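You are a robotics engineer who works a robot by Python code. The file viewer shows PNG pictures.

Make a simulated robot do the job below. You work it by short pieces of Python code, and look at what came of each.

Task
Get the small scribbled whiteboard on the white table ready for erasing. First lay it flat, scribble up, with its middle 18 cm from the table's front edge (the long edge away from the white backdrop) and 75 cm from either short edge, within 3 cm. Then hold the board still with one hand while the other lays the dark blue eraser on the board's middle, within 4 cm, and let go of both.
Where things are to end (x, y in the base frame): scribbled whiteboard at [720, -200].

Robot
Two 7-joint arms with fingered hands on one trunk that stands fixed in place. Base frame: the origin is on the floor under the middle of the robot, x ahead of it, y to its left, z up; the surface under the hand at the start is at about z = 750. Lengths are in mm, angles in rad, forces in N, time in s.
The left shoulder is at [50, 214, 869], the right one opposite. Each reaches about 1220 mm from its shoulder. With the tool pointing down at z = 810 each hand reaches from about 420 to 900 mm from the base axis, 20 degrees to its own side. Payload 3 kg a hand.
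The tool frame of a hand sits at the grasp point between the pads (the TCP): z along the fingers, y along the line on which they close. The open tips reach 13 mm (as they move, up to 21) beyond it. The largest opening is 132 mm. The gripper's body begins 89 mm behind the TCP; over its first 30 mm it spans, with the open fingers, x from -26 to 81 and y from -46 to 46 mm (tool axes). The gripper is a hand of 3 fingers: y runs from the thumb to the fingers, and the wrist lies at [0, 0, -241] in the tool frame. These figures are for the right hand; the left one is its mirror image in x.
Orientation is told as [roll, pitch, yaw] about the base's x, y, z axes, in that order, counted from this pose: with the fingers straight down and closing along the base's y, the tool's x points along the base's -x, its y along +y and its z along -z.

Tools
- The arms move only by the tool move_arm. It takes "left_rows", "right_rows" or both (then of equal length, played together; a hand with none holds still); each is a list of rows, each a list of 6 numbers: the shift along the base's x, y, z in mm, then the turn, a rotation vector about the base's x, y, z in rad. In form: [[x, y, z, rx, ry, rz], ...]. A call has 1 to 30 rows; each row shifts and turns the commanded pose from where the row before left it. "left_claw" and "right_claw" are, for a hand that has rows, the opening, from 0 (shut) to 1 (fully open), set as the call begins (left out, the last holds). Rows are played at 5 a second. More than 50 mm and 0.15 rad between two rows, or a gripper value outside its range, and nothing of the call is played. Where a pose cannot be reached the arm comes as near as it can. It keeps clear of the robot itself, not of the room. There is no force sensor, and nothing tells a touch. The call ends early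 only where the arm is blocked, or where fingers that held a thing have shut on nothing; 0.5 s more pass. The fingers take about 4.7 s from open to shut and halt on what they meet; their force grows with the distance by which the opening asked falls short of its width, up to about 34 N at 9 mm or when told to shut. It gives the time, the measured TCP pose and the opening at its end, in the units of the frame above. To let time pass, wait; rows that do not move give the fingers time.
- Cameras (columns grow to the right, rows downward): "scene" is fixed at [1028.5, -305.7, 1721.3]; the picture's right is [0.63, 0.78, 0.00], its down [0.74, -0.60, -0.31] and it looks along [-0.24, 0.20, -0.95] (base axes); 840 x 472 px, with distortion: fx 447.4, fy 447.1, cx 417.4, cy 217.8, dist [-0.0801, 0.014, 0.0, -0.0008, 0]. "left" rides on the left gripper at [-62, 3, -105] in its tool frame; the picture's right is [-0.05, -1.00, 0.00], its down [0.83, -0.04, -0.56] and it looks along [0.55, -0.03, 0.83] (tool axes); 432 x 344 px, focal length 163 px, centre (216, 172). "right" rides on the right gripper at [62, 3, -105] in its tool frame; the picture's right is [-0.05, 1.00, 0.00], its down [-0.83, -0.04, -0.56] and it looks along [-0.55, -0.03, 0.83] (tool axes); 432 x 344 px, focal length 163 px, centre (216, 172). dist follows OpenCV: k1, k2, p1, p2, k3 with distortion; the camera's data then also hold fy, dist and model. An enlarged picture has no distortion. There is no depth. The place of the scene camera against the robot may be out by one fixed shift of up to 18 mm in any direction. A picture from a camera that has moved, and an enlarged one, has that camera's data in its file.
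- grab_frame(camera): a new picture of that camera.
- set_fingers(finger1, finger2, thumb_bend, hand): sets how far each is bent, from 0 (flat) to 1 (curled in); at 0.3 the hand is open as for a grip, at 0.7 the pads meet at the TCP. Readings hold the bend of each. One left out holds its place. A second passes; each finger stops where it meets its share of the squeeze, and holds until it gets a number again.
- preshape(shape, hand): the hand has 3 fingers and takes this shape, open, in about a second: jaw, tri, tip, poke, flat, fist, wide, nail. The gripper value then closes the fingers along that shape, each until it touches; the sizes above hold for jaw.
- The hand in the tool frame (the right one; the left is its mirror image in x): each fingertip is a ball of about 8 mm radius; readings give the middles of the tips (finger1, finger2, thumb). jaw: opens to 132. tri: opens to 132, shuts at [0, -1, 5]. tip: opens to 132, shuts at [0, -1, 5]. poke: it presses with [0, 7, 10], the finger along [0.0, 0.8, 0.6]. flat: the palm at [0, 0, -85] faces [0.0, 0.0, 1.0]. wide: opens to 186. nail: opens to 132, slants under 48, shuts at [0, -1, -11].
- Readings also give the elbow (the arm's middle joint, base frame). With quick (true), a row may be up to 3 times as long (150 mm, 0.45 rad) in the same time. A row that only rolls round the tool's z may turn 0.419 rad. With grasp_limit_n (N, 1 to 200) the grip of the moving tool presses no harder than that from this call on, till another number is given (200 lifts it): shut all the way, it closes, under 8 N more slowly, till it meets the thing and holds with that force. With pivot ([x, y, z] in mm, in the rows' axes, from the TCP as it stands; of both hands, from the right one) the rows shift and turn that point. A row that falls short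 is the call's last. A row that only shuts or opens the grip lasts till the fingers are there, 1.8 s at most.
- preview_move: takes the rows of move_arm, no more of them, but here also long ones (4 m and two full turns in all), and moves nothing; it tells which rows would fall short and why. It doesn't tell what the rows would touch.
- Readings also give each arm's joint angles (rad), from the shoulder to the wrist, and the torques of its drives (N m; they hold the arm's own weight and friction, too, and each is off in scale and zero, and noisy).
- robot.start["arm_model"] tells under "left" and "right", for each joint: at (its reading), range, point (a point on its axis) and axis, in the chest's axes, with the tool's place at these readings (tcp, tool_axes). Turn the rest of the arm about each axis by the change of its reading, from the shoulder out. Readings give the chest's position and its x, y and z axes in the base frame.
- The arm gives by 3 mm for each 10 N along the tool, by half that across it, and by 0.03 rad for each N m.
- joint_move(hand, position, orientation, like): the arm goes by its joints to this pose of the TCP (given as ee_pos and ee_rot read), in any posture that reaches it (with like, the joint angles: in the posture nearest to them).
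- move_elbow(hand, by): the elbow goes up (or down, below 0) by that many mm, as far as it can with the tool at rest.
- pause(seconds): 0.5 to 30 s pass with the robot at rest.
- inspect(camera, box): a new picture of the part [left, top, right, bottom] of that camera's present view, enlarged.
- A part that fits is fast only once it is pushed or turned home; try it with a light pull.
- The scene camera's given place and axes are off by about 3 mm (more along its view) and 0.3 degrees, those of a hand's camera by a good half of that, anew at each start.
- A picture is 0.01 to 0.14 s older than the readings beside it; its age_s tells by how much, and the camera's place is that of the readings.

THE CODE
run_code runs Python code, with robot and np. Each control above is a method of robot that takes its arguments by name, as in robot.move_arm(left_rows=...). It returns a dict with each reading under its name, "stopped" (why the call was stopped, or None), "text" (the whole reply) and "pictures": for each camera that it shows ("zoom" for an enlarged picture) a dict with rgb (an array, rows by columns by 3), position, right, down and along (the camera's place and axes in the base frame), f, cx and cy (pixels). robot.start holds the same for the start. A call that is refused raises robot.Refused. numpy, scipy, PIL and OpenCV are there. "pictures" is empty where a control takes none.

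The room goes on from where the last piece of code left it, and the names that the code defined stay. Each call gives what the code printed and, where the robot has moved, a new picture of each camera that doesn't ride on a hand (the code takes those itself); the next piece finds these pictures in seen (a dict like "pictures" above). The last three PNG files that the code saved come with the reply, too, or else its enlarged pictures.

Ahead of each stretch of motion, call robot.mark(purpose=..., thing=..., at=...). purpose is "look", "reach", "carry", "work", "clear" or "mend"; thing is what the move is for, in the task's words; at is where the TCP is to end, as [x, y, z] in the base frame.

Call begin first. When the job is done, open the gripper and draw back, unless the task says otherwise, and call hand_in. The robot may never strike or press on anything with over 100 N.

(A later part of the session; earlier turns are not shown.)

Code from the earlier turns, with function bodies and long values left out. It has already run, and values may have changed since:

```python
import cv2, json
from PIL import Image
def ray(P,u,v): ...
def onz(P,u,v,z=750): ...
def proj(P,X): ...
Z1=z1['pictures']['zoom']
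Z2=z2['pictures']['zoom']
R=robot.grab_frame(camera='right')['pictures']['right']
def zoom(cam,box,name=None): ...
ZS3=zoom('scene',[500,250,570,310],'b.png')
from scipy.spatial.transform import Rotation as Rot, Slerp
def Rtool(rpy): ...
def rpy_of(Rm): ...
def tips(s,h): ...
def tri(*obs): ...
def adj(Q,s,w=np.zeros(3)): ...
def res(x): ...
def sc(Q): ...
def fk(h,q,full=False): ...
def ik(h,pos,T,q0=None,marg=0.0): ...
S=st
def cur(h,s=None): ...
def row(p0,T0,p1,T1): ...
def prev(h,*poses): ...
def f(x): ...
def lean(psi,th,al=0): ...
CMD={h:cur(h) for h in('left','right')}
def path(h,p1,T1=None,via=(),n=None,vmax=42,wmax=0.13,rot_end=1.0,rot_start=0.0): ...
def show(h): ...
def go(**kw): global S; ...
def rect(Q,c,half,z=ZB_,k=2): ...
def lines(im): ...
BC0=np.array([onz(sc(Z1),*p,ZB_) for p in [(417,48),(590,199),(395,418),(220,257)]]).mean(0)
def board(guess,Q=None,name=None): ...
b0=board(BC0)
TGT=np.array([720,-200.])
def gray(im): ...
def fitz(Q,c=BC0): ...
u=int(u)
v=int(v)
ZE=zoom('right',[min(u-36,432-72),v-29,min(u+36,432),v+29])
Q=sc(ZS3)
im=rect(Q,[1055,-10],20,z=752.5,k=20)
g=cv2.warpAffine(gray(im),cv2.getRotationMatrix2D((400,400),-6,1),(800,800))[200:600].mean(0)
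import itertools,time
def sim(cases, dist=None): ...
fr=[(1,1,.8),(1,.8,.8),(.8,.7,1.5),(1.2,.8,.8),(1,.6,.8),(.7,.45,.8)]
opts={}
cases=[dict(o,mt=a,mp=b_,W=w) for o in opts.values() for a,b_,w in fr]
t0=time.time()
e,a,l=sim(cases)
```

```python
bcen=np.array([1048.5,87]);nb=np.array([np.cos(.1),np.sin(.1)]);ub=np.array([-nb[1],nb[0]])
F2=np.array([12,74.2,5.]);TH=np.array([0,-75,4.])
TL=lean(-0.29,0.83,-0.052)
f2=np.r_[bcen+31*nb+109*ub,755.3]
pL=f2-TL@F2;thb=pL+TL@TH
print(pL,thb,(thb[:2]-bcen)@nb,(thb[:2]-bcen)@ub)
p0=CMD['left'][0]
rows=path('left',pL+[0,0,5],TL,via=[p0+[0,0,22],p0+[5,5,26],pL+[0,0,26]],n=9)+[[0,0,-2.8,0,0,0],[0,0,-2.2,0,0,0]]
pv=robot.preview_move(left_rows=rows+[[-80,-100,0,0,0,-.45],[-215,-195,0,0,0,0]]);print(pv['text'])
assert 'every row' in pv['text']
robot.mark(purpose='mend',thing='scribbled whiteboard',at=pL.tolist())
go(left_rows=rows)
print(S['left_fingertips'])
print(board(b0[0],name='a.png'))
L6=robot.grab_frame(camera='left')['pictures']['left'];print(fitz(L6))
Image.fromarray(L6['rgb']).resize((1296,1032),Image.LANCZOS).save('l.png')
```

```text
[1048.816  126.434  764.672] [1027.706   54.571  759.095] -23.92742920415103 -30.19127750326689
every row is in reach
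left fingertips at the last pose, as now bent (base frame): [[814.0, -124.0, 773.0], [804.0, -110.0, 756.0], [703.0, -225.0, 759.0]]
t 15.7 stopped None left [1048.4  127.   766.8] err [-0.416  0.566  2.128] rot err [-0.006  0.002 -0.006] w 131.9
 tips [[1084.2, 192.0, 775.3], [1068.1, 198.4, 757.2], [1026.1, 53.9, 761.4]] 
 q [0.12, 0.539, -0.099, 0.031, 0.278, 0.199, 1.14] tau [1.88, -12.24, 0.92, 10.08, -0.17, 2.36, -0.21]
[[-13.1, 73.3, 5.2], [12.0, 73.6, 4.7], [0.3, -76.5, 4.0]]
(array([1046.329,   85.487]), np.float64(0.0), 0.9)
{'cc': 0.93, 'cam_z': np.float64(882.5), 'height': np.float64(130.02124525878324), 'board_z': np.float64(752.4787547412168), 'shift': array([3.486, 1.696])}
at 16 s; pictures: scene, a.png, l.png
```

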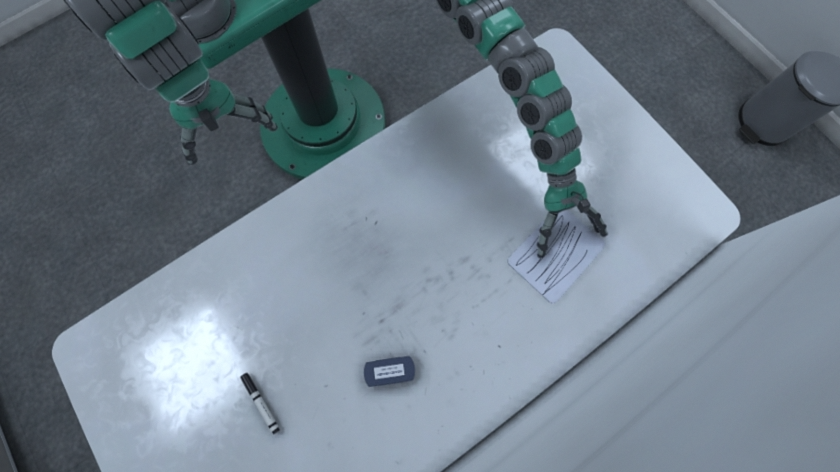

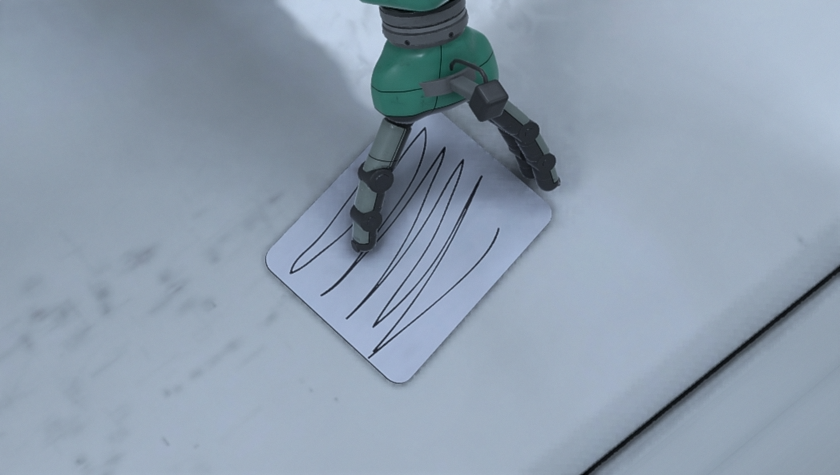

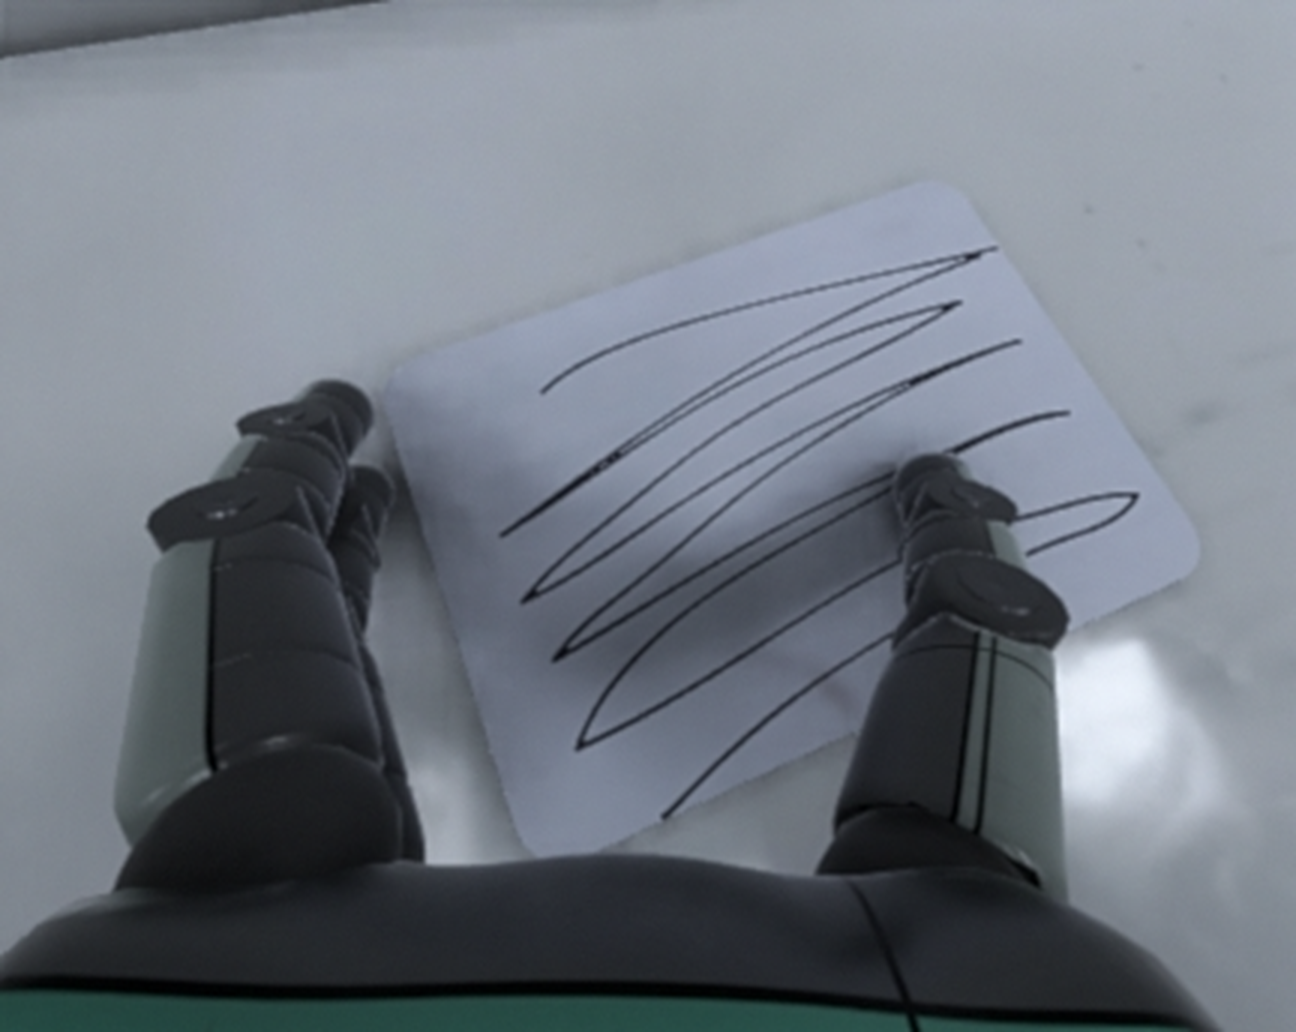

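```python
def dirrow(s,deg,w=0,dz=0): return [s*np.cos(np.radians(deg)),s*np.sin(np.radians(deg)),dz,0,0,w]
rows=[dirrow(3,-84),dirrow(5,-84),dirrow(6,-92,-.005),dirrow(8,-108,-.02),dirrow(10,-117,-.032),dirrow(12,-121,-.04),dirrow(12,-124,-.04),dirrow(10,-127,-.033),dirrow(6,-129,-.02)]
pv=robot.preview_move(left_rows=rows);assert 'every row' in pv['text'],pv['text']
robot.mark(purpose='carry',thing='scribbled whiteboard',at=[730,-170,765])
go(left_rows=rows)
print(S['left_fingertips'])
def rel(b):
    a=.1+np.radians(b[1]);n_=np.array([np.cos(a),np.sin(a)]);u_=np.array([-n_[1],n_[0]])
    return [np.round([(t[:2]-b[0])@n_,(t[:2]-b[0])@u_],1) for t in tips(S,'left')[1:]]
b1=board([1015,35],name='a.png');print(b1,rel(b1))
L7=robot.grab_frame(camera='left')['pictures']['left']
Image.fromarray(L7['rgb']).resize((864,688),Image.LANCZOS).save('l.png')
```

```text
t 18.0 stopped None left [1020.4   64.9  765.9] err [0.654 1.821 1.228] rot err [-0.009 -0.001  0.004] w 131.8
 tips [[1067.2, 122.5, 774.4], [1053.6, 132.5, 756.3], [986.6, -1.8, 761.0]] 
 q [0.274, 0.534, -0.227, 0.04, 0.38, 0.202, 0.993] tau [0.23, -9.78, -0.47, 10.72, 0.11, 2.42, -0.3]
[[-13.1, 73.3, 5.2], [11.6, 74.9, 5.0], [-0.2, -74.8, 4.1]]
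(array([1012.5,   30.5]), np.float64(-10.5), 0.92) [array([ 32.5, 105.1]), array([-23.1, -34.3])]
at 18 s; pictures: scene, a.png, l.png
```

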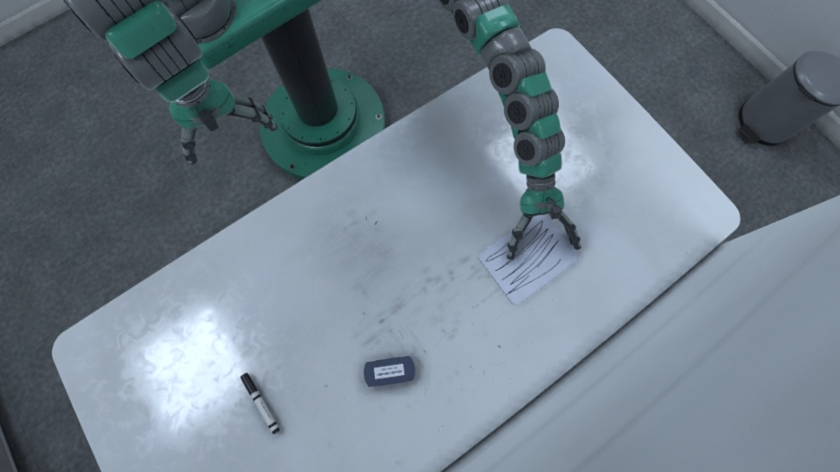

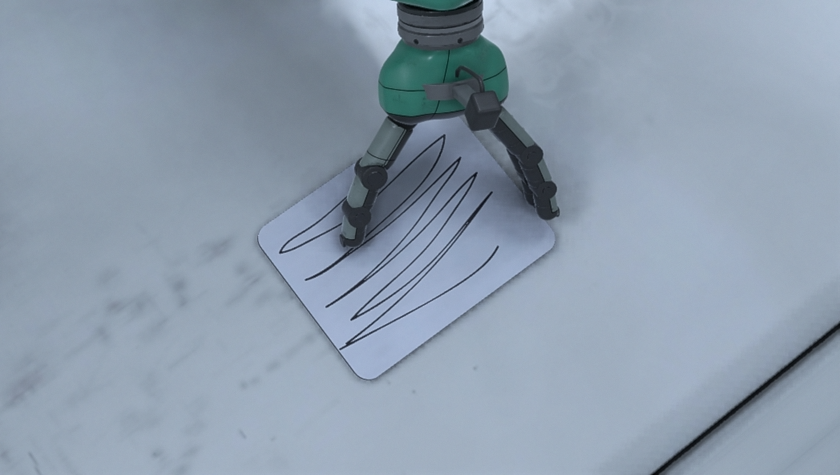

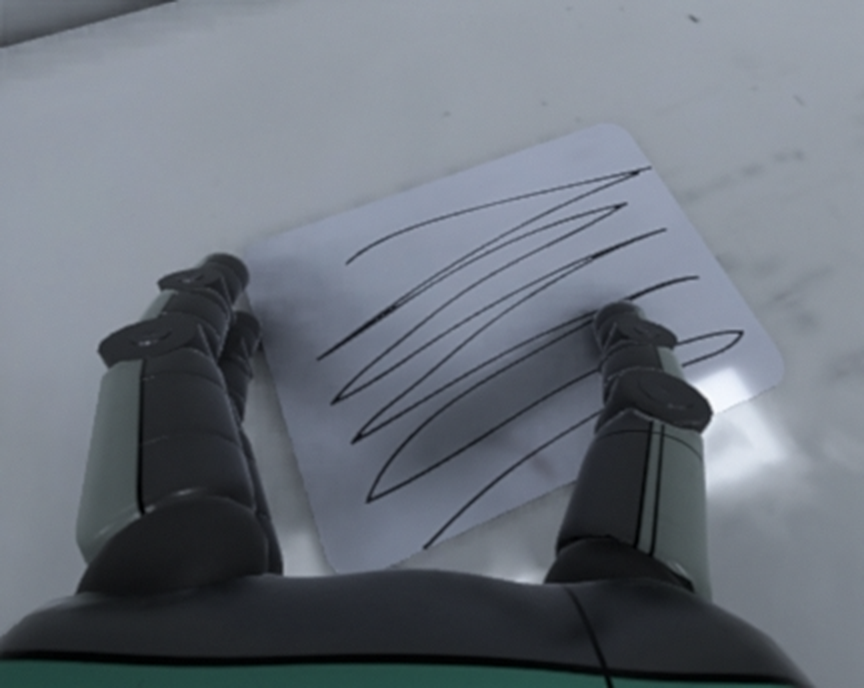

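```python
dd=TGT-b1[0];deg=np.degrees(np.arctan2(dd[1],dd[0]))-0.5
rows=[dirrow(s,deg,w) for s,w in((5,-.012),(11,-.025),(16,-.03),(19,-.025),(20,-.015),(20,0),(19,0),(14,0),(7,0))]
pv=robot.preview_move(left_rows=rows+[dirrow(240,deg,0.1)]);assert 'every row' in pv['text'],pv['text']
robot.mark(purpose='carry',thing='scribbled whiteboard',at=[728,-167,765])
go(left_rows=rows)
print(S['left_fingertips'],S['left_elbow'])
b2=board(b1[0]+dd/np.linalg.norm(dd)*131,name='a.png');print(b2,rel(b2))
L8=robot.grab_frame(camera='left')['pictures']['left']
Image.fromarray(L8['rgb']).resize((864,688),Image.LANCZOS).save('l.png')
```

```text
t 20.2 stopped None left [916.8 -16.4 766. ] err [0.649 0.702 1.328] rot err [-0.007 -0.002  0.002] w 131.8
 tips [[969.5, 35.7, 774.7], [957.2, 47.2, 756.6], [876.0, -79.0, 760.9]] 
 q [0.606, 0.461, -0.531, 0.126, 0.618, 0.126, 0.972] tau [-0.7, -5.19, 0.73, 12.42, -0.38, 2.93, -0.24]
[[-13.1, 73.3, 5.2], [11.6, 74.9, 5.0], [-0.2, -74.8, 4.1]] [534.5, 187.7, 1065.1]
(array([910.108, -49.582]), np.float64(-18.5), 0.92) [array([ 24.5, 104.8]), array([-26.8, -36.2])]
at 20 s; pictures: scene, a.png, l.png
```

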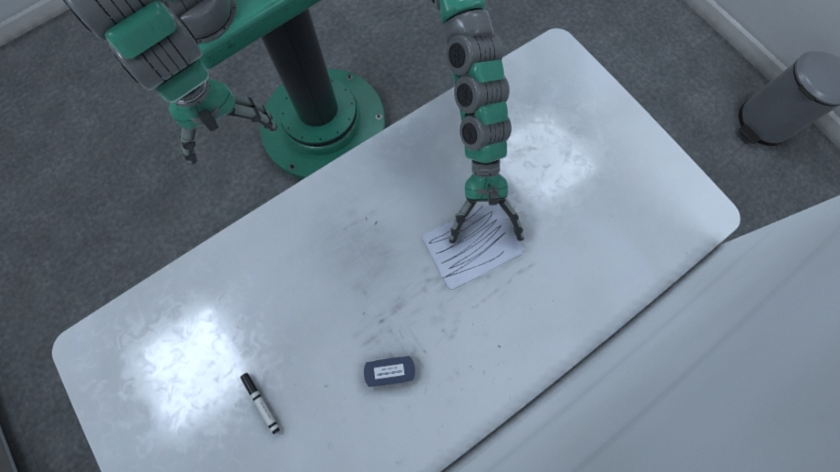

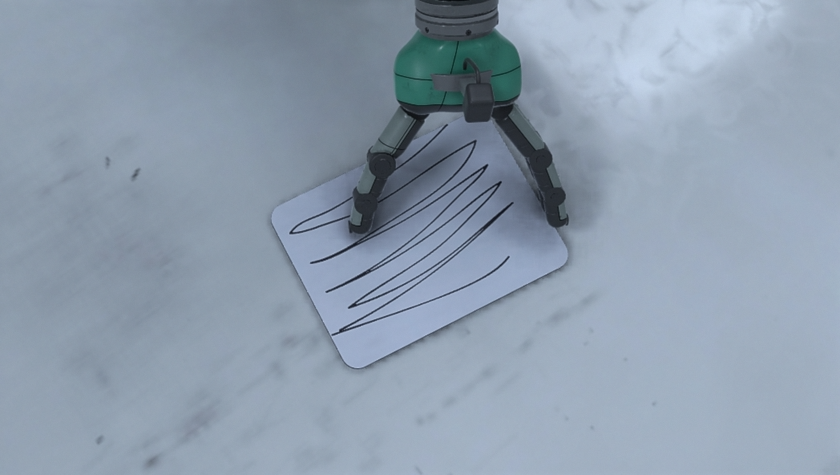

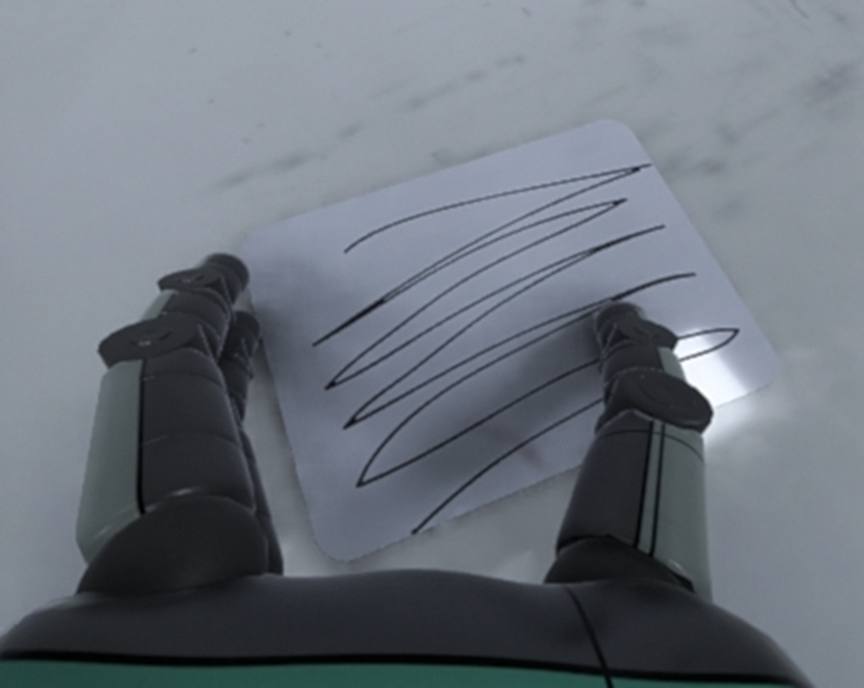

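```python
rows=[dirrow(s,a,w) for s,a,w in((6,-143,0),(13,-145,0),(19,-146,0),(22,-147,0),(23,-147,0),(23,-147,0),(23,-147,0),(22,-147,0),(20,-146,0),(14,-143,0),(7,-140,0))]
pv=robot.preview_move(left_rows=rows+[dirrow(60,-135,0.17)]);assert 'every row' in pv['text'],pv['text']
robot.mark(purpose='carry',thing='scribbled whiteboard',at=[716,-167,765])
go(left_rows=rows)
print(S['left_fingertips'],S['left_elbow'])
b3=board([755,-157],name='a.png');print(b3,rel(b3))
L9=robot.grab_frame(camera='left')['pictures']['left']
Image.fromarray(L9['rgb']).resize((864,688),Image.LANCZOS).save('l.png')
print(board([755,-157],Q=L9))
```

```text
t 23.1 stopped None left [ 757.4 -123.4  766.8] err [0.335 1.047 2.128] rot err [-0.003  0.001  0.   ] w 131.7
 tips [[810.2, -71.4, 775.5], [798.1, -62.1, 755.8], [716.5, -185.9, 761.6]] 
 q [0.143, 0.272, -0.6, 0.375, 2.58, 0.154, -0.372] tau [-0.67, -2.63, 2.55, 5.8, -0.44, -0.12, -0.21]
[[-13.1, 73.3, 5.2], [11.8, 73.1, 7.2], [-0.2, -74.8, 4.1]] [408.0, 2.8, 1137.3]
(array([ 760.5, -159. ]), np.float64(-21.5), 0.94) [array([  9.8, 103.5]), array([-35. , -37.9])]
(array([ 764., -158.]), np.float64(-22.0), 0.87)
at 23 s; pictures: scene, a.png, l.png
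```

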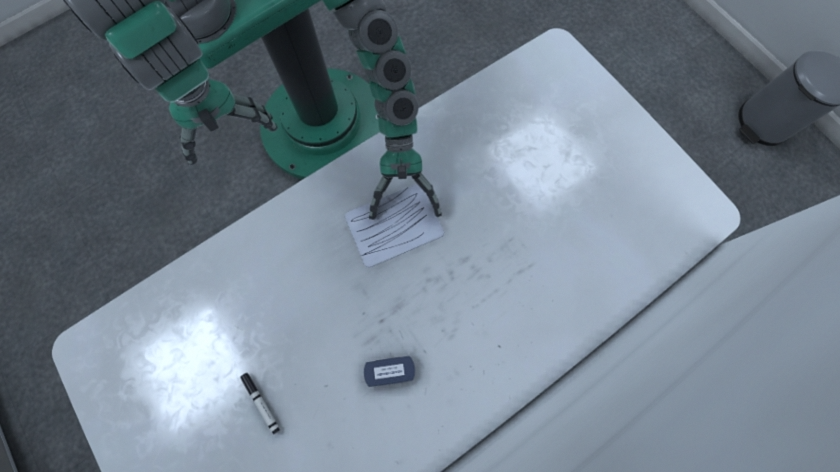

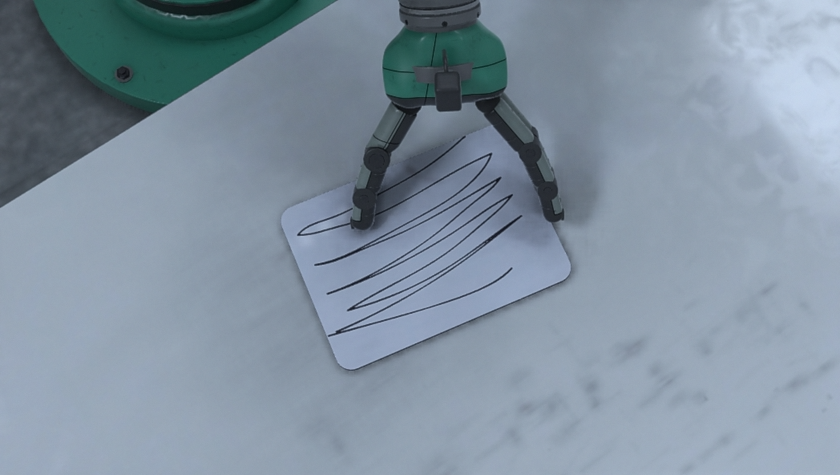

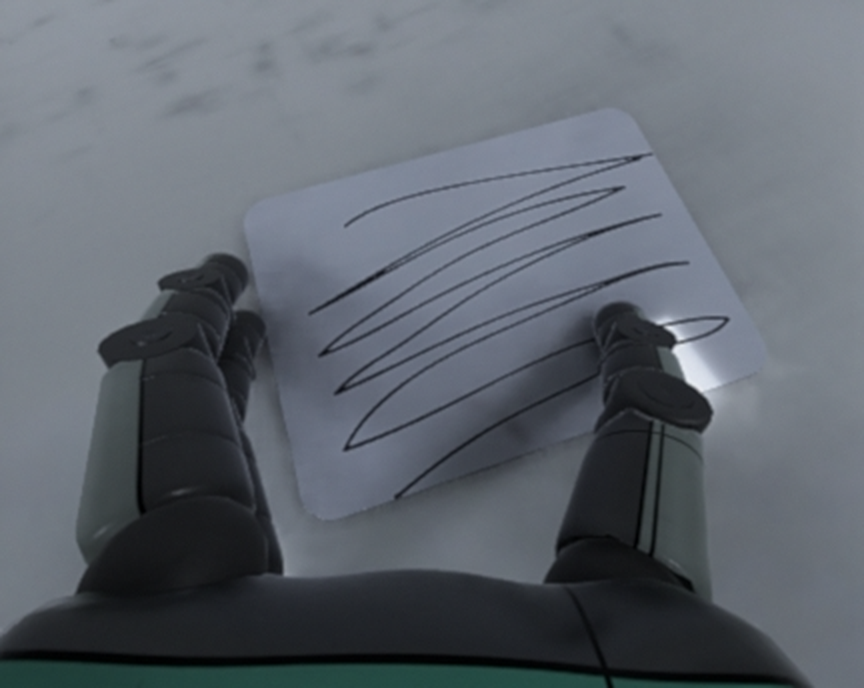

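```python
p0,T0=CMD['left']
p1=np.array([702,-166,p0[2]]);T1=Rot.from_euler('z',0.19).as_matrix()@T0
rows=path('left',p1,T1,via=[p0+[-33,-19,0]],n=7,rot_start=0.1)
pv=robot.preview_move(left_rows=rows);assert 'every row' in pv['text'],pv['text']
robot.mark(purpose='carry',thing='scribbled whiteboard',at=p1.tolist())
go(left_rows=rows)
print(S['left_fingertips'],S['left_elbow'])
b4=board([720,-200],name='a.png');print(b4,rel(b4))
L10=robot.grab_frame(camera='left')['pictures']['left']
print(board([720,-200],Q=L10))
R1=robot.grab_frame(camera='right')['pictures']['right'];print(board([720,-200],Q=R1))
Image.fromarray(R1['rgb']).resize((864,688),Image.LANCZOS).save('r.png')
```

```text
t 25.0 stopped None left [ 700.3 -165.8  766.7] err [-1.7    0.2    2.028] rot err [-0.003  0.006 -0.003] w 131.4
 tips [[742.6, -104.9, 775.2], [728.4, -94.9, 756.7], [670.7, -236.7, 761.1]] 
 q [-0.117, 0.253, -0.623, 0.415, 2.876, 0.098, -0.305] tau [0.43, -3.11, 3.59, 0.48, -0.44, 0.23, -0.24]
[[-13.1, 73.3, 5.2], [12.2, 75.8, 5.3], [0.2, -76.9, 4.3]] [331.5, -74.2, 1135.0]
(array([ 721.5, -200. ]), np.float64(-17.5), 0.95) [array([-14.7, 104.3]), array([-42.3, -46.3])]
(array([ 725., -198.]), np.float64(-18.0), 0.88)
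(array([ 720. , -202.5]), np.float64(-18.0), 0.57)
at 25 s; pictures: scene, a.png, r.png
```

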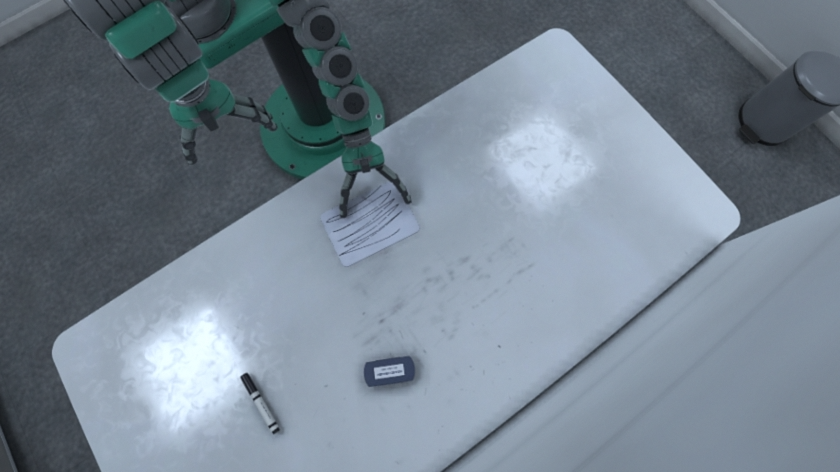

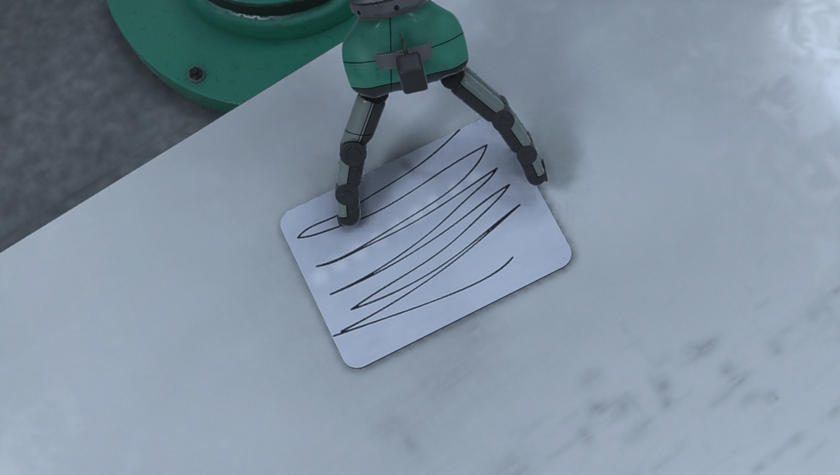

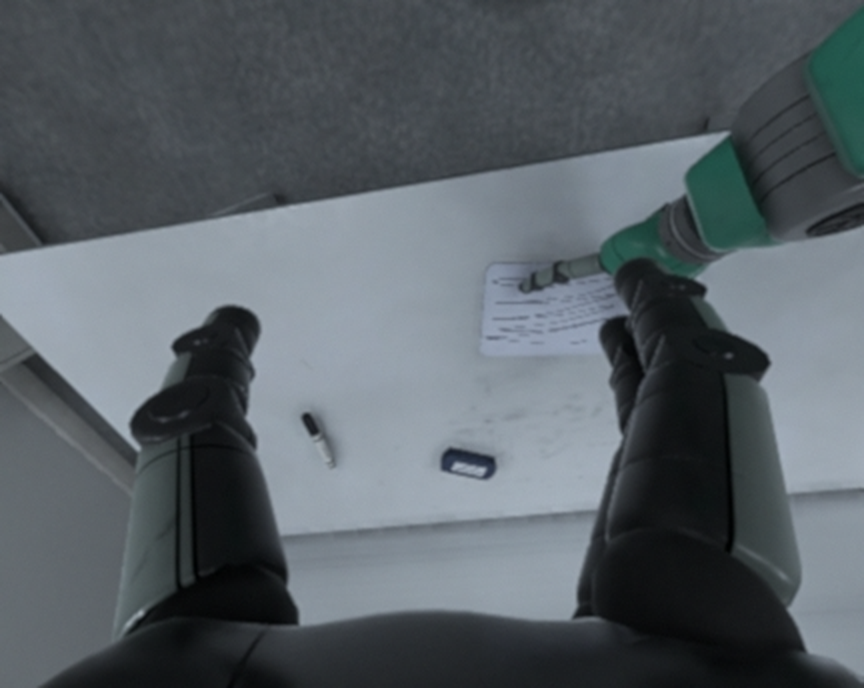

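```python
ab=np.radians(5.7-17.7);nb=np.array([np.cos(ab),np.sin(ab)]);ub=np.array([-nb[1],nb[0]]);bcen=np.array([722.,-200])
def hold(psi,th,op=0.4,n=18,u=77):
    sep=17+132*op;phi=np.arctan((12*np.sin(th)+0.3)/(sep+8)/np.sin(th))
    T=lean(psi,th,-phi);p=np.r_[bcen+n*nb+u*ub,762.5]-T@np.array([6,0,4.5]);return p,T
p0,T0=CMD['left']
for psi in (-1.2,-1.45,-1.65,-1.78):
  for th in (.45,.6,.75):
    p,T=hold(psi,th)
    rows=path('left',p+[0,0,5],T,via=[p0+[0,4,40],p+[0,0,45]],rot_start=0.04,rot_end=0.97)
    print(psi,th,len(rows),p,robot.preview_move(left_rows=rows+[[0,0,-8,0,0,0],[-30,150,150,0,0,0]])['text'].split('\n')[0])
```

```text
-1.2 0.45 11 [ 755.939 -131.921  769.128] every row is in reach
-1.2 0.6 11 [ 755.577 -130.959  769.559] every row is in reach
-1.2 0.75 10 [ 755.192 -129.95   769.831] every row is in reach
-1.45 0.45 14 [ 755.064 -131.892  769.128] every row is in reach
-1.45 0.6 14 [ 754.952 -130.871  769.559] every row is in reach
-1.45 0.75 13 [ 754.828 -129.798  769.831] every row is in reach
-1.65 0.45 16 [ 754.386 -131.713  769.128] every row is in reach
-1.65 0.6 16 [ 754.479 -130.69   769.559] every row is in reach
-1.65 0.75 16 [ 754.571 -129.614  769.831] every row is in reach
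-1.78 0.45 18 [ 753.97  -131.526  769.128] every row is in reach
-1.78 0.6 17 [ 754.195 -130.524  769.559] every row is in reach
-1.78 0.75 17 [ 754.426 -129.468  769.831] every row is in reach
at 25 s; pictures: scene
```

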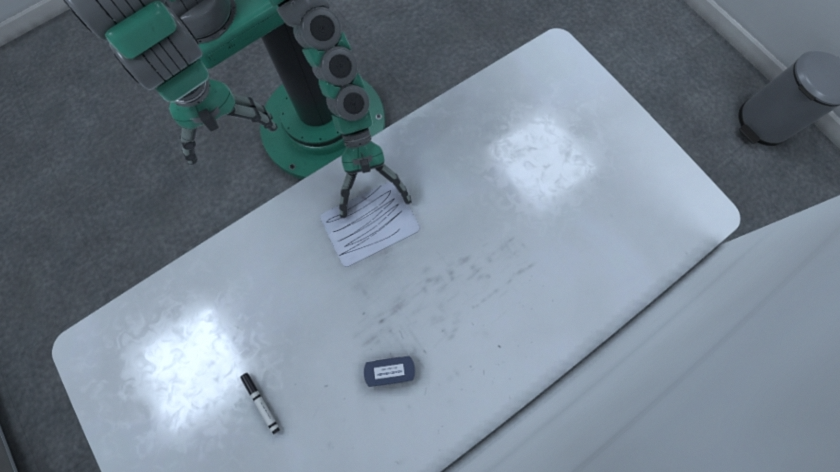

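```python
pH,TH_=hold(-1.7,0.6,n=17,u=77)
p0,T0=CMD['left']
first=[[1,3,9,0,0,0]]
CMD['left']=(p0+[1,3,9],T0)
rows=first+path('left',pH+[0,0,5],TH_,via=[p0+[4,8,42],pH+[0,0,42]],n=15,rot_end=0.985)+[[0,0,-3,0,0,0],[0,0,-2.2,0,0,0],[0,0,-1.4,0,0,0]]
CMD['left']=(p0,T0)
print(np.linalg.norm(np.array(rows)[:,3:],axis=1).max())
pv=robot.preview_move(left_rows=rows);assert 'every row' in pv['text'],pv['text']
robot.mark(purpose='reach',thing='scribbled whiteboard (hold it still)',at=pH.tolist())
go(left_rows=rows,left_claw=0.4)
print(S['left_fingertips'],S['left_elbow'])
b5=board([720,-200],name='a.png');print(b5,rel(b5))
L11=robot.grab_frame(camera='left')['pictures']['left']
Image.fromarray(L11['rgb']).resize((864,688),Image.LANCZOS).save('l.png')
u,v=proj(R,tips(S,'left')[1:].mean(0));u=int(u);v=int(v)
Z=zoom('right',[u-36,v-29,u+36,v+29]);Image.fromarray(Z['rgb']).resize((864,688),Image.LANCZOS).save('r.png')
```

```text
0.13033411640635076
t 29.3 stopped None left [ 754.9 -130.5  770.1] err [ 1.511 -0.077  2.141] rot err [ 0.002 -0.003 -0.004] w 52.9
 tips [[783.4, -151.3, 775.7], [790.9, -133.4, 763.1], [722.2, -123.9, 764.2]] 
 q [0.211, 0.452, -0.298, 0.11, 0.745, 0.412, -0.136] tau [2.12, -12.91, 1.76, 8.45, -0.23, 0.99, -0.14]
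[[-11.9, 33.3, 4.9], [11.2, 34.7, 4.8], [-0.3, -33.7, 3.6]] [563.8, 128.9, 1103.4]
(array([ 721.5, -200. ]), np.float64(-17.5), 0.94) [array([54.3, 79.3]), array([-14.9,  74.6])]
at 29 s; pictures: scene, a.png, l.png, r.png
```

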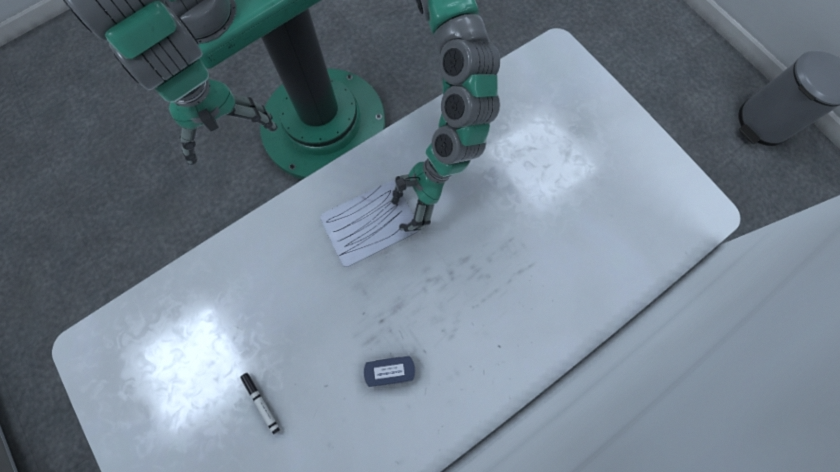

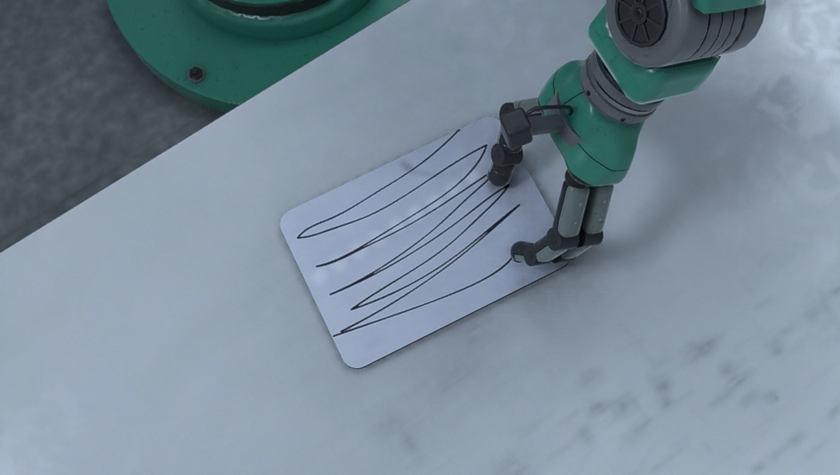

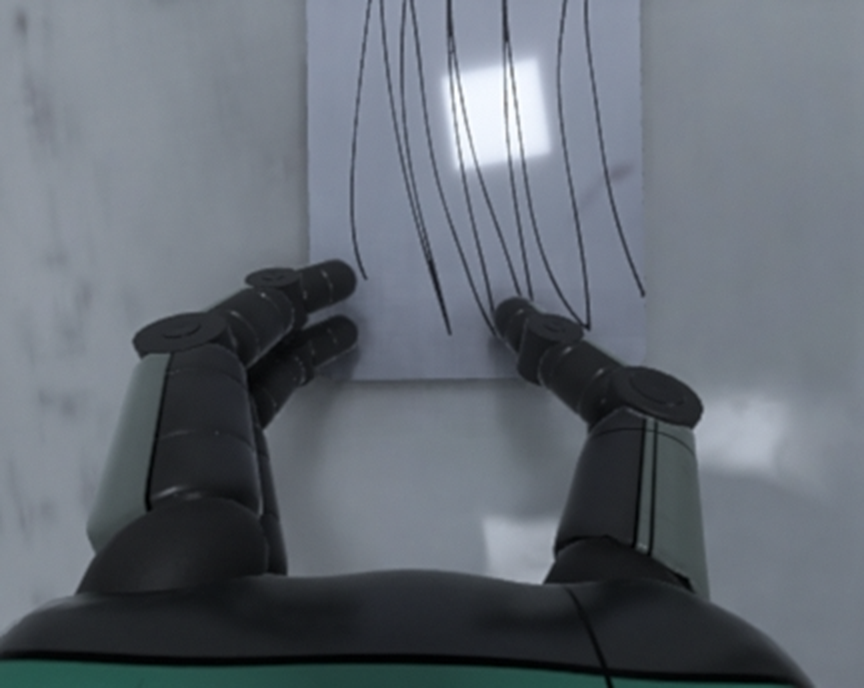

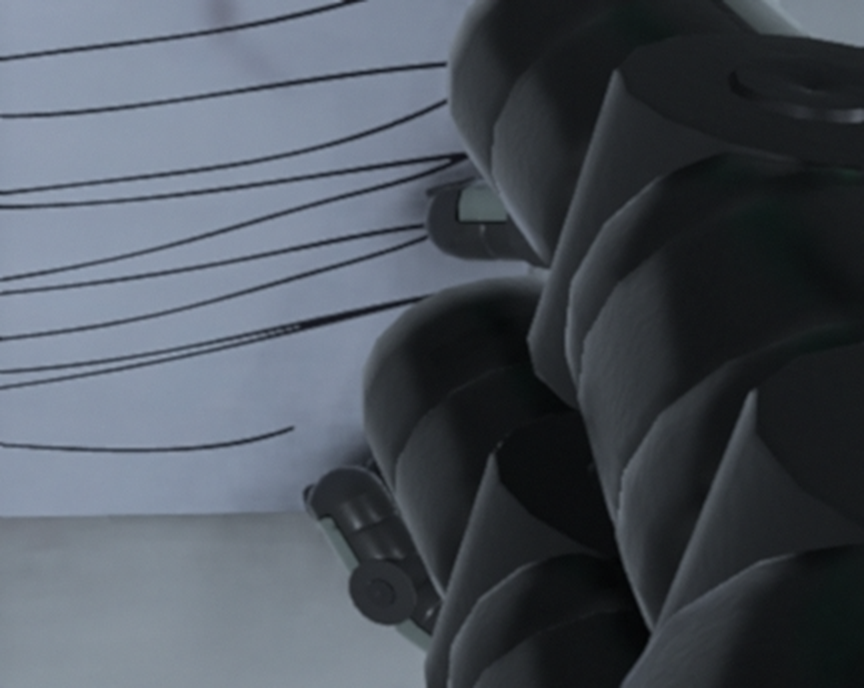

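```python
ecen=np.array([1007.5,-365.]);psiE=np.radians(58.9-90)
TE=lean(psiE,0.66);le=np.array([np.cos(psiE),np.sin(psiE),0])
pE=np.r_[ecen,771]-3*le
pre=pE-25*le+[0,0,45]
rows=path('right',pre,TE,via=[pre-110*le+[0,0,150]],rot_end=0.97)
print(len(rows),pE)
TP=lean(0.85,0.66);pP=np.array([718,-205,773.5])
pv=prev('right',(pre-55*le+[0,0,100],TE),(pre,TE),(pE+[3,0,0],TE),(pE+[-20,5,50],TE),(pP+[0,-15,50],TP),(pP,TP));print(pv['text'])
pv=robot.preview_move(right_rows=rows);assert 'every row' in pv['text'],pv['text']
robot.mark(purpose='reach',thing='dark blue eraser',at=pE.tolist())
go(right_rows=rows,right_claw=1.0);show('left')
R2=robot.grab_frame(camera='right')['pictures']['right']
Image.fromarray(R2['rgb']).resize((864,688),Image.LANCZOS).save('r.png')
u,v=proj(R2,[*ecen,763]);u=int(u);v=int(v)
ZR3=zoom('right',[u-70,v-56,u+70,v+56]);Image.fromarray((255*(ZR3['rgb']/255.)**0.6).astype(np.uint8)).resize((1296,1032),Image.LANCZOS).save('b.png')
ZS5=zoom('scene',[300,290,480,420],'a.png')
```

```text
18 [1004.931 -363.45   771.   ]
every row is in reach
right fingertips at the last pose, as now bent (base frame): [[658.0, -162.0, 761.0], [671.0, -148.0, 776.0], [776.0, -254.0, 769.0]]
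t 33.4 stopped None right [ 984.1 -352.   815.7] err [ 0.575 -1.463 -0.3  ] rot err [ 0.003 -0.004 -0.004] w 131.8
 tips [[1016.5, -285.2, 804.7], [1033.8, -294.8, 818.8], [947.1, -418.3, 811.6]] 
 q [-0.274, 0.494, 0.22, 0.035, -0.332, 0.304, -1.077] tau [-1.17, -16.61, 0.98, -6.56, -0.87, -0.13, -0.02]
t 33.4 stopped None left [ 754.7 -130.   770.4] err [1.311 0.423 2.441] rot err [ 0.003  0.001 -0.003] w 53.8
 tips [[783.2, -150.8, 775.9], [790.7, -132.9, 763.3], [719.5, -122.7, 763.7]] 
 q [0.208, 0.454, -0.297, 0.108, 0.742, 0.415, -0.131] tau [0.79, -14.08, 1.65, 6.66, -0.09, 0.53, -0.25]
at 33 s; pictures: scene, r.png, b.png, a.png
```

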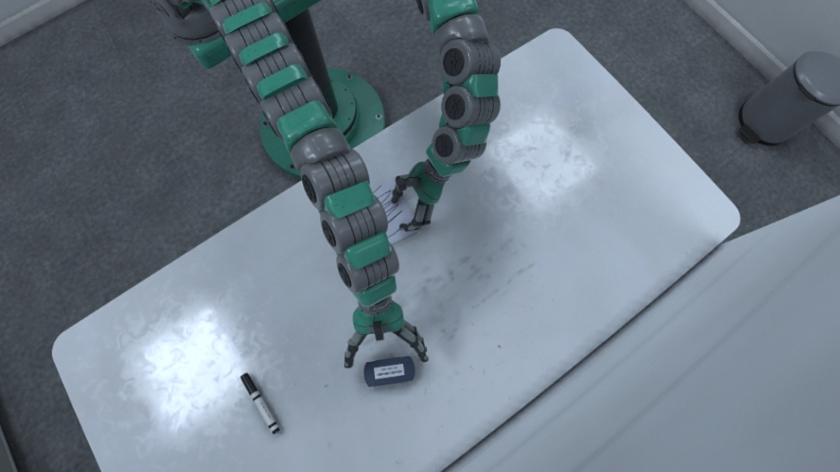

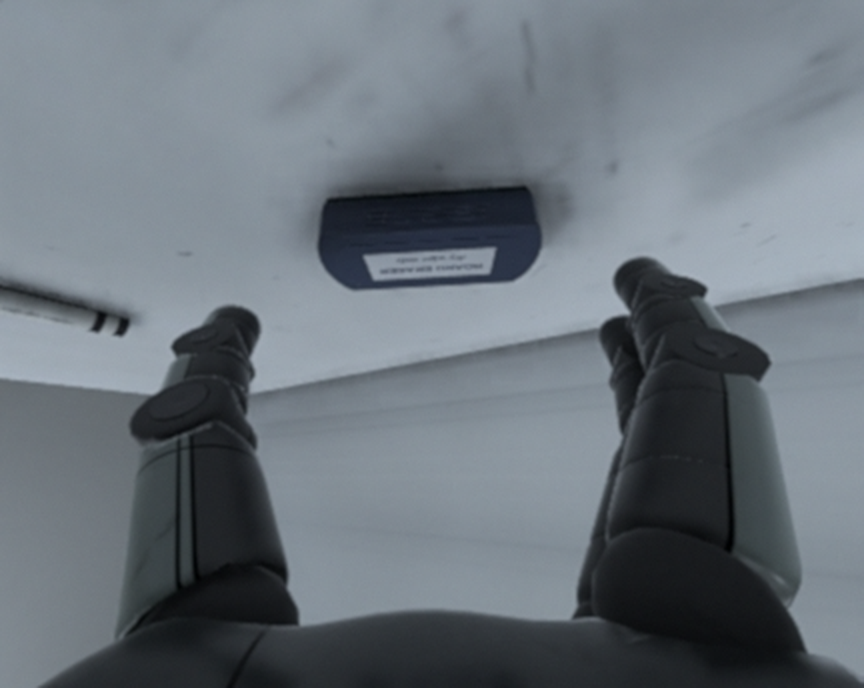

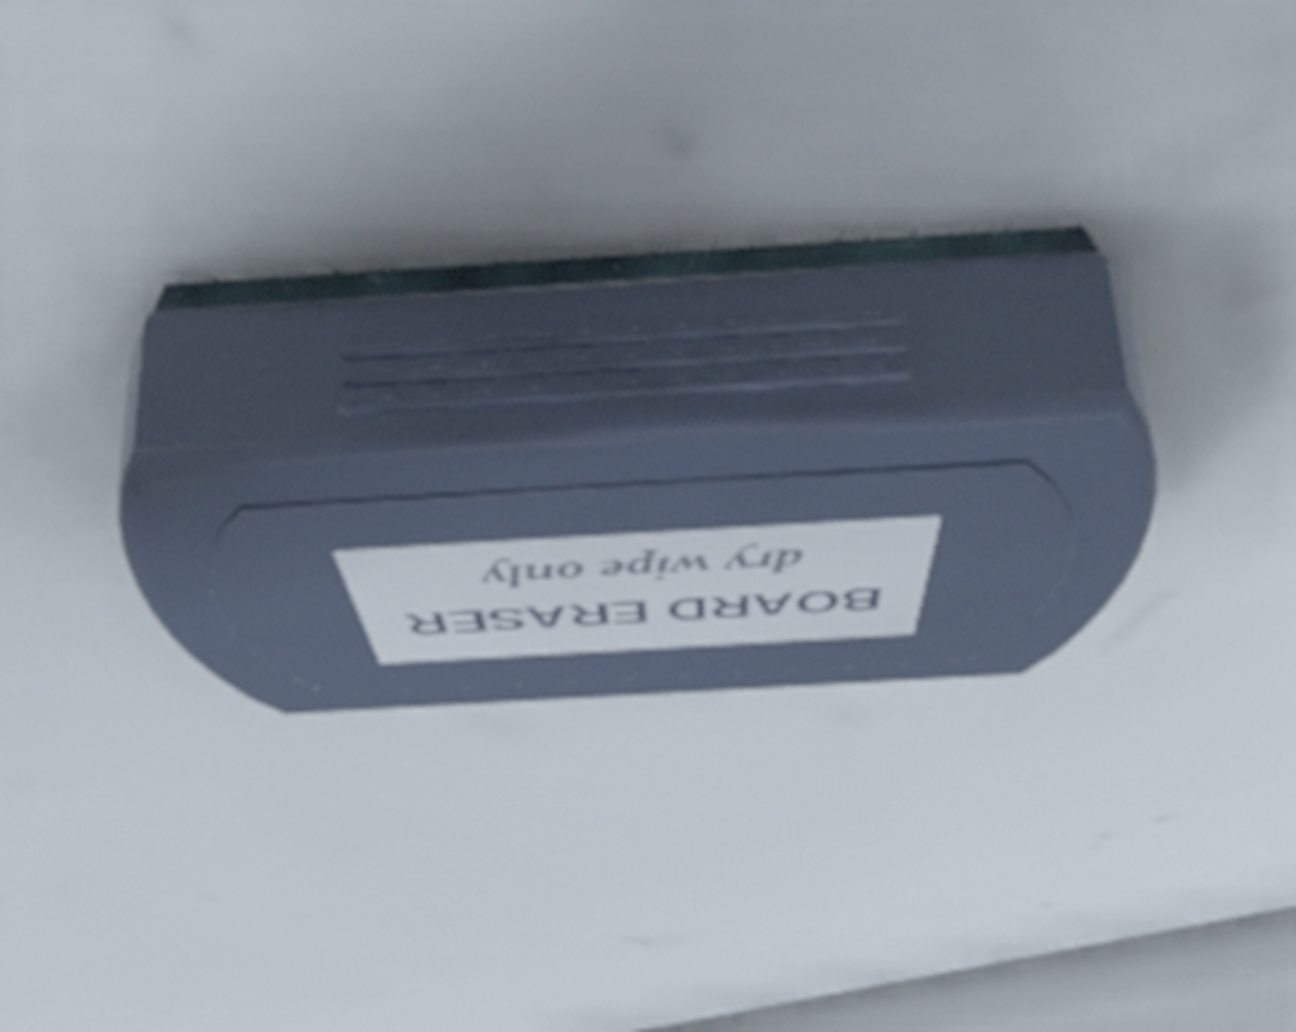

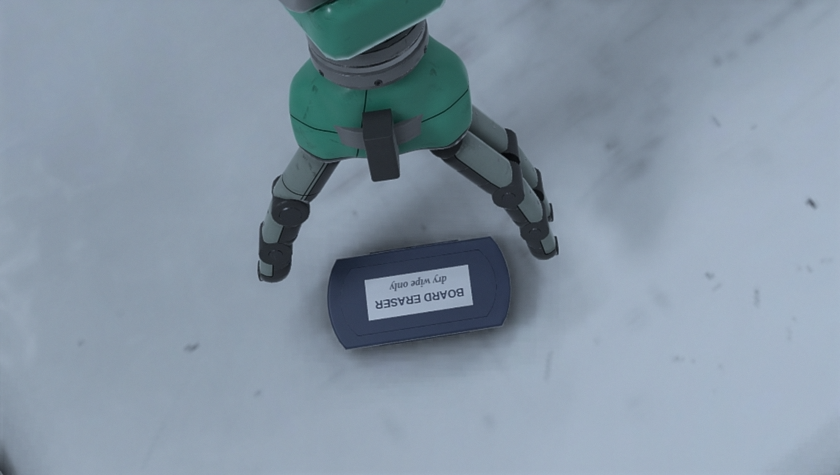

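```python
lab=[((323,207),(332,550)),((501,180),(942,515)),((510,248),(915,633)),((330,276),(381,665))]
for z in (774,777,780):
    B=np.array([onz(ZR3,b[0]/3,b[1]/3,z) for a,b in lab]);A=np.array([onz(sc(Z2),*a,z) for a,b in lab])
    print(z,A.mean(0),B.mean(0),np.linalg.norm(B-B.mean(0))/np.linalg.norm(A-A.mean(0)),np.degrees(np.arctan2(*(B[1]-B[0])[1::-1])))
for a,b in lab:print(tri((sc(Z2),*a),(ZR3,b[0]/3,b[1]/3)))
for a,b in [((275,170),(136,452)),((541,131),(1126,400)),((277,172),(165,285)),((540,133),(1082,227)),((424,115),(680,145))]:print(tri((sc(Z2),*a),(ZR3,b[0]/3,b[1]/3)))
print([proj(sc(ZS5),t) for t in tips(S,'right')])
print(np.linalg.norm(onz(sc(Z2),260,250,777)-onz(sc(Z2),575,205,777)))
```

```text
774 [1007.412 -365.513  774.   ] [1004.91  -365.035  774.   ] 1.005441018850099 58.996189745830954
777 [1007.485 -365.335  777.   ] [1000.859 -362.444  777.   ] 0.9734899490362826 58.99618974583109
780 [1007.558 -365.157  780.   ] [ 996.807 -359.854  780.   ] 0.9413380008245849 58.99618974583099
(array([ 982.14 , -386.254,  772.233]), [0.8, 0.8])
(array([1013.412, -334.436,  772.108]), [0.1, 0.1])
(array([1032.018, -345.568,  772.66 ]), [0.2, 0.2])
(array([1000.938, -397.417,  772.998]), [0.6, 0.6])
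(array([ 962.432, -391.72 ,  770.122]), [0.8, 0.8])
(array([1009.608, -314.448,  770.208]), [0.3, 0.3])
(array([ 962.986, -392.423,  750.076]), [0.5, 0.5])
(array([1009.397, -315.527,  749.808]), [0.6, 0.6])
(array([ 979.513, -342.491,  749.131]), [0.2, 0.2])
[array([537.144, 211.648]), array([543.923, 247.82 ]), array([272.305, 268.27 ])]
104.95383360224928
at 33 s; pictures: none, as the robot has not moved
```

```python
TE=lean(psiE+0.026,0.655,-0.03)
pE=np.r_[1006.7,-365.8,769.2]-3*le
rows=path('right',pE,TE,via=[pE+[0,0,15]-3*le],n=6)
pv=robot.preview_move(right_rows=rows);print(pv['text']);assert 'every row' in pv['text']
robot.mark(purpose='reach',thing='dark blue eraser',at=pE.tolist())
go(right_rows=rows)
assert np.linalg.norm(cur('right')[0]-pE)<4
go(right_rows=[[0]*6],right_claw=0.0,grasp_limit_n=12)
print(S['right_fingertips'],S['right_bend'])
ZR4=zoom('right',[100,70,330,254]);Image.fromarray((255*(ZR4['rgb']/255.)**0.6).astype(np.uint8)).resize((1296,1032),Image.LANCZOS).save('b.png')
ZS6=zoom('scene',[320,320,460,410],'a.png')
```

```text
every row is in reach
right fingertips at the last pose, as now bent (base frame): [[1037.0, -299.0, 759.0], [1053.0, -309.0, 773.0], [967.0, -431.0, 764.0]]
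t 35.1 stopped None right [1003.8 -366.   768.6] err [-0.331 -1.75  -0.6  ] rot err [0.    0.001 0.002] w 131.8
 tips [[1035.7, -298.8, 758.7], [1053.1, -308.5, 772.6], [967.3, -432.5, 763.5]] 
 q [-0.12, 0.559, 0.133, -0.035, -0.243, 0.333, -1.091] tau [-1.52, -18.57, 2.98, -6.04, -0.63, -0.29, -0.11]
t 37.3 stopped None right [1004.2 -365.3  769.3] err [ 0.069 -1.05   0.1  ] rot err [ 0.004 -0.002  0.001] w 99.4
 tips [[1028.0, -313.5, 759.6], [1044.8, -323.0, 773.8], [974.7, -417.7, 764.7]] 
 q [-0.122, 0.557, 0.133, -0.03, -0.237, 0.332, -1.091] tau [-0.95, -12.2, 3.45, -0.52, -0.77, 1.7, -0.18]
[[11.6, 56.4, 4.9], [-12.3, 57.2, 5.4], [0.7, -60.2, 3.6]] [0.4, 0.4, 0.4]
at 37 s; pictures: scene, b.png, a.png
```

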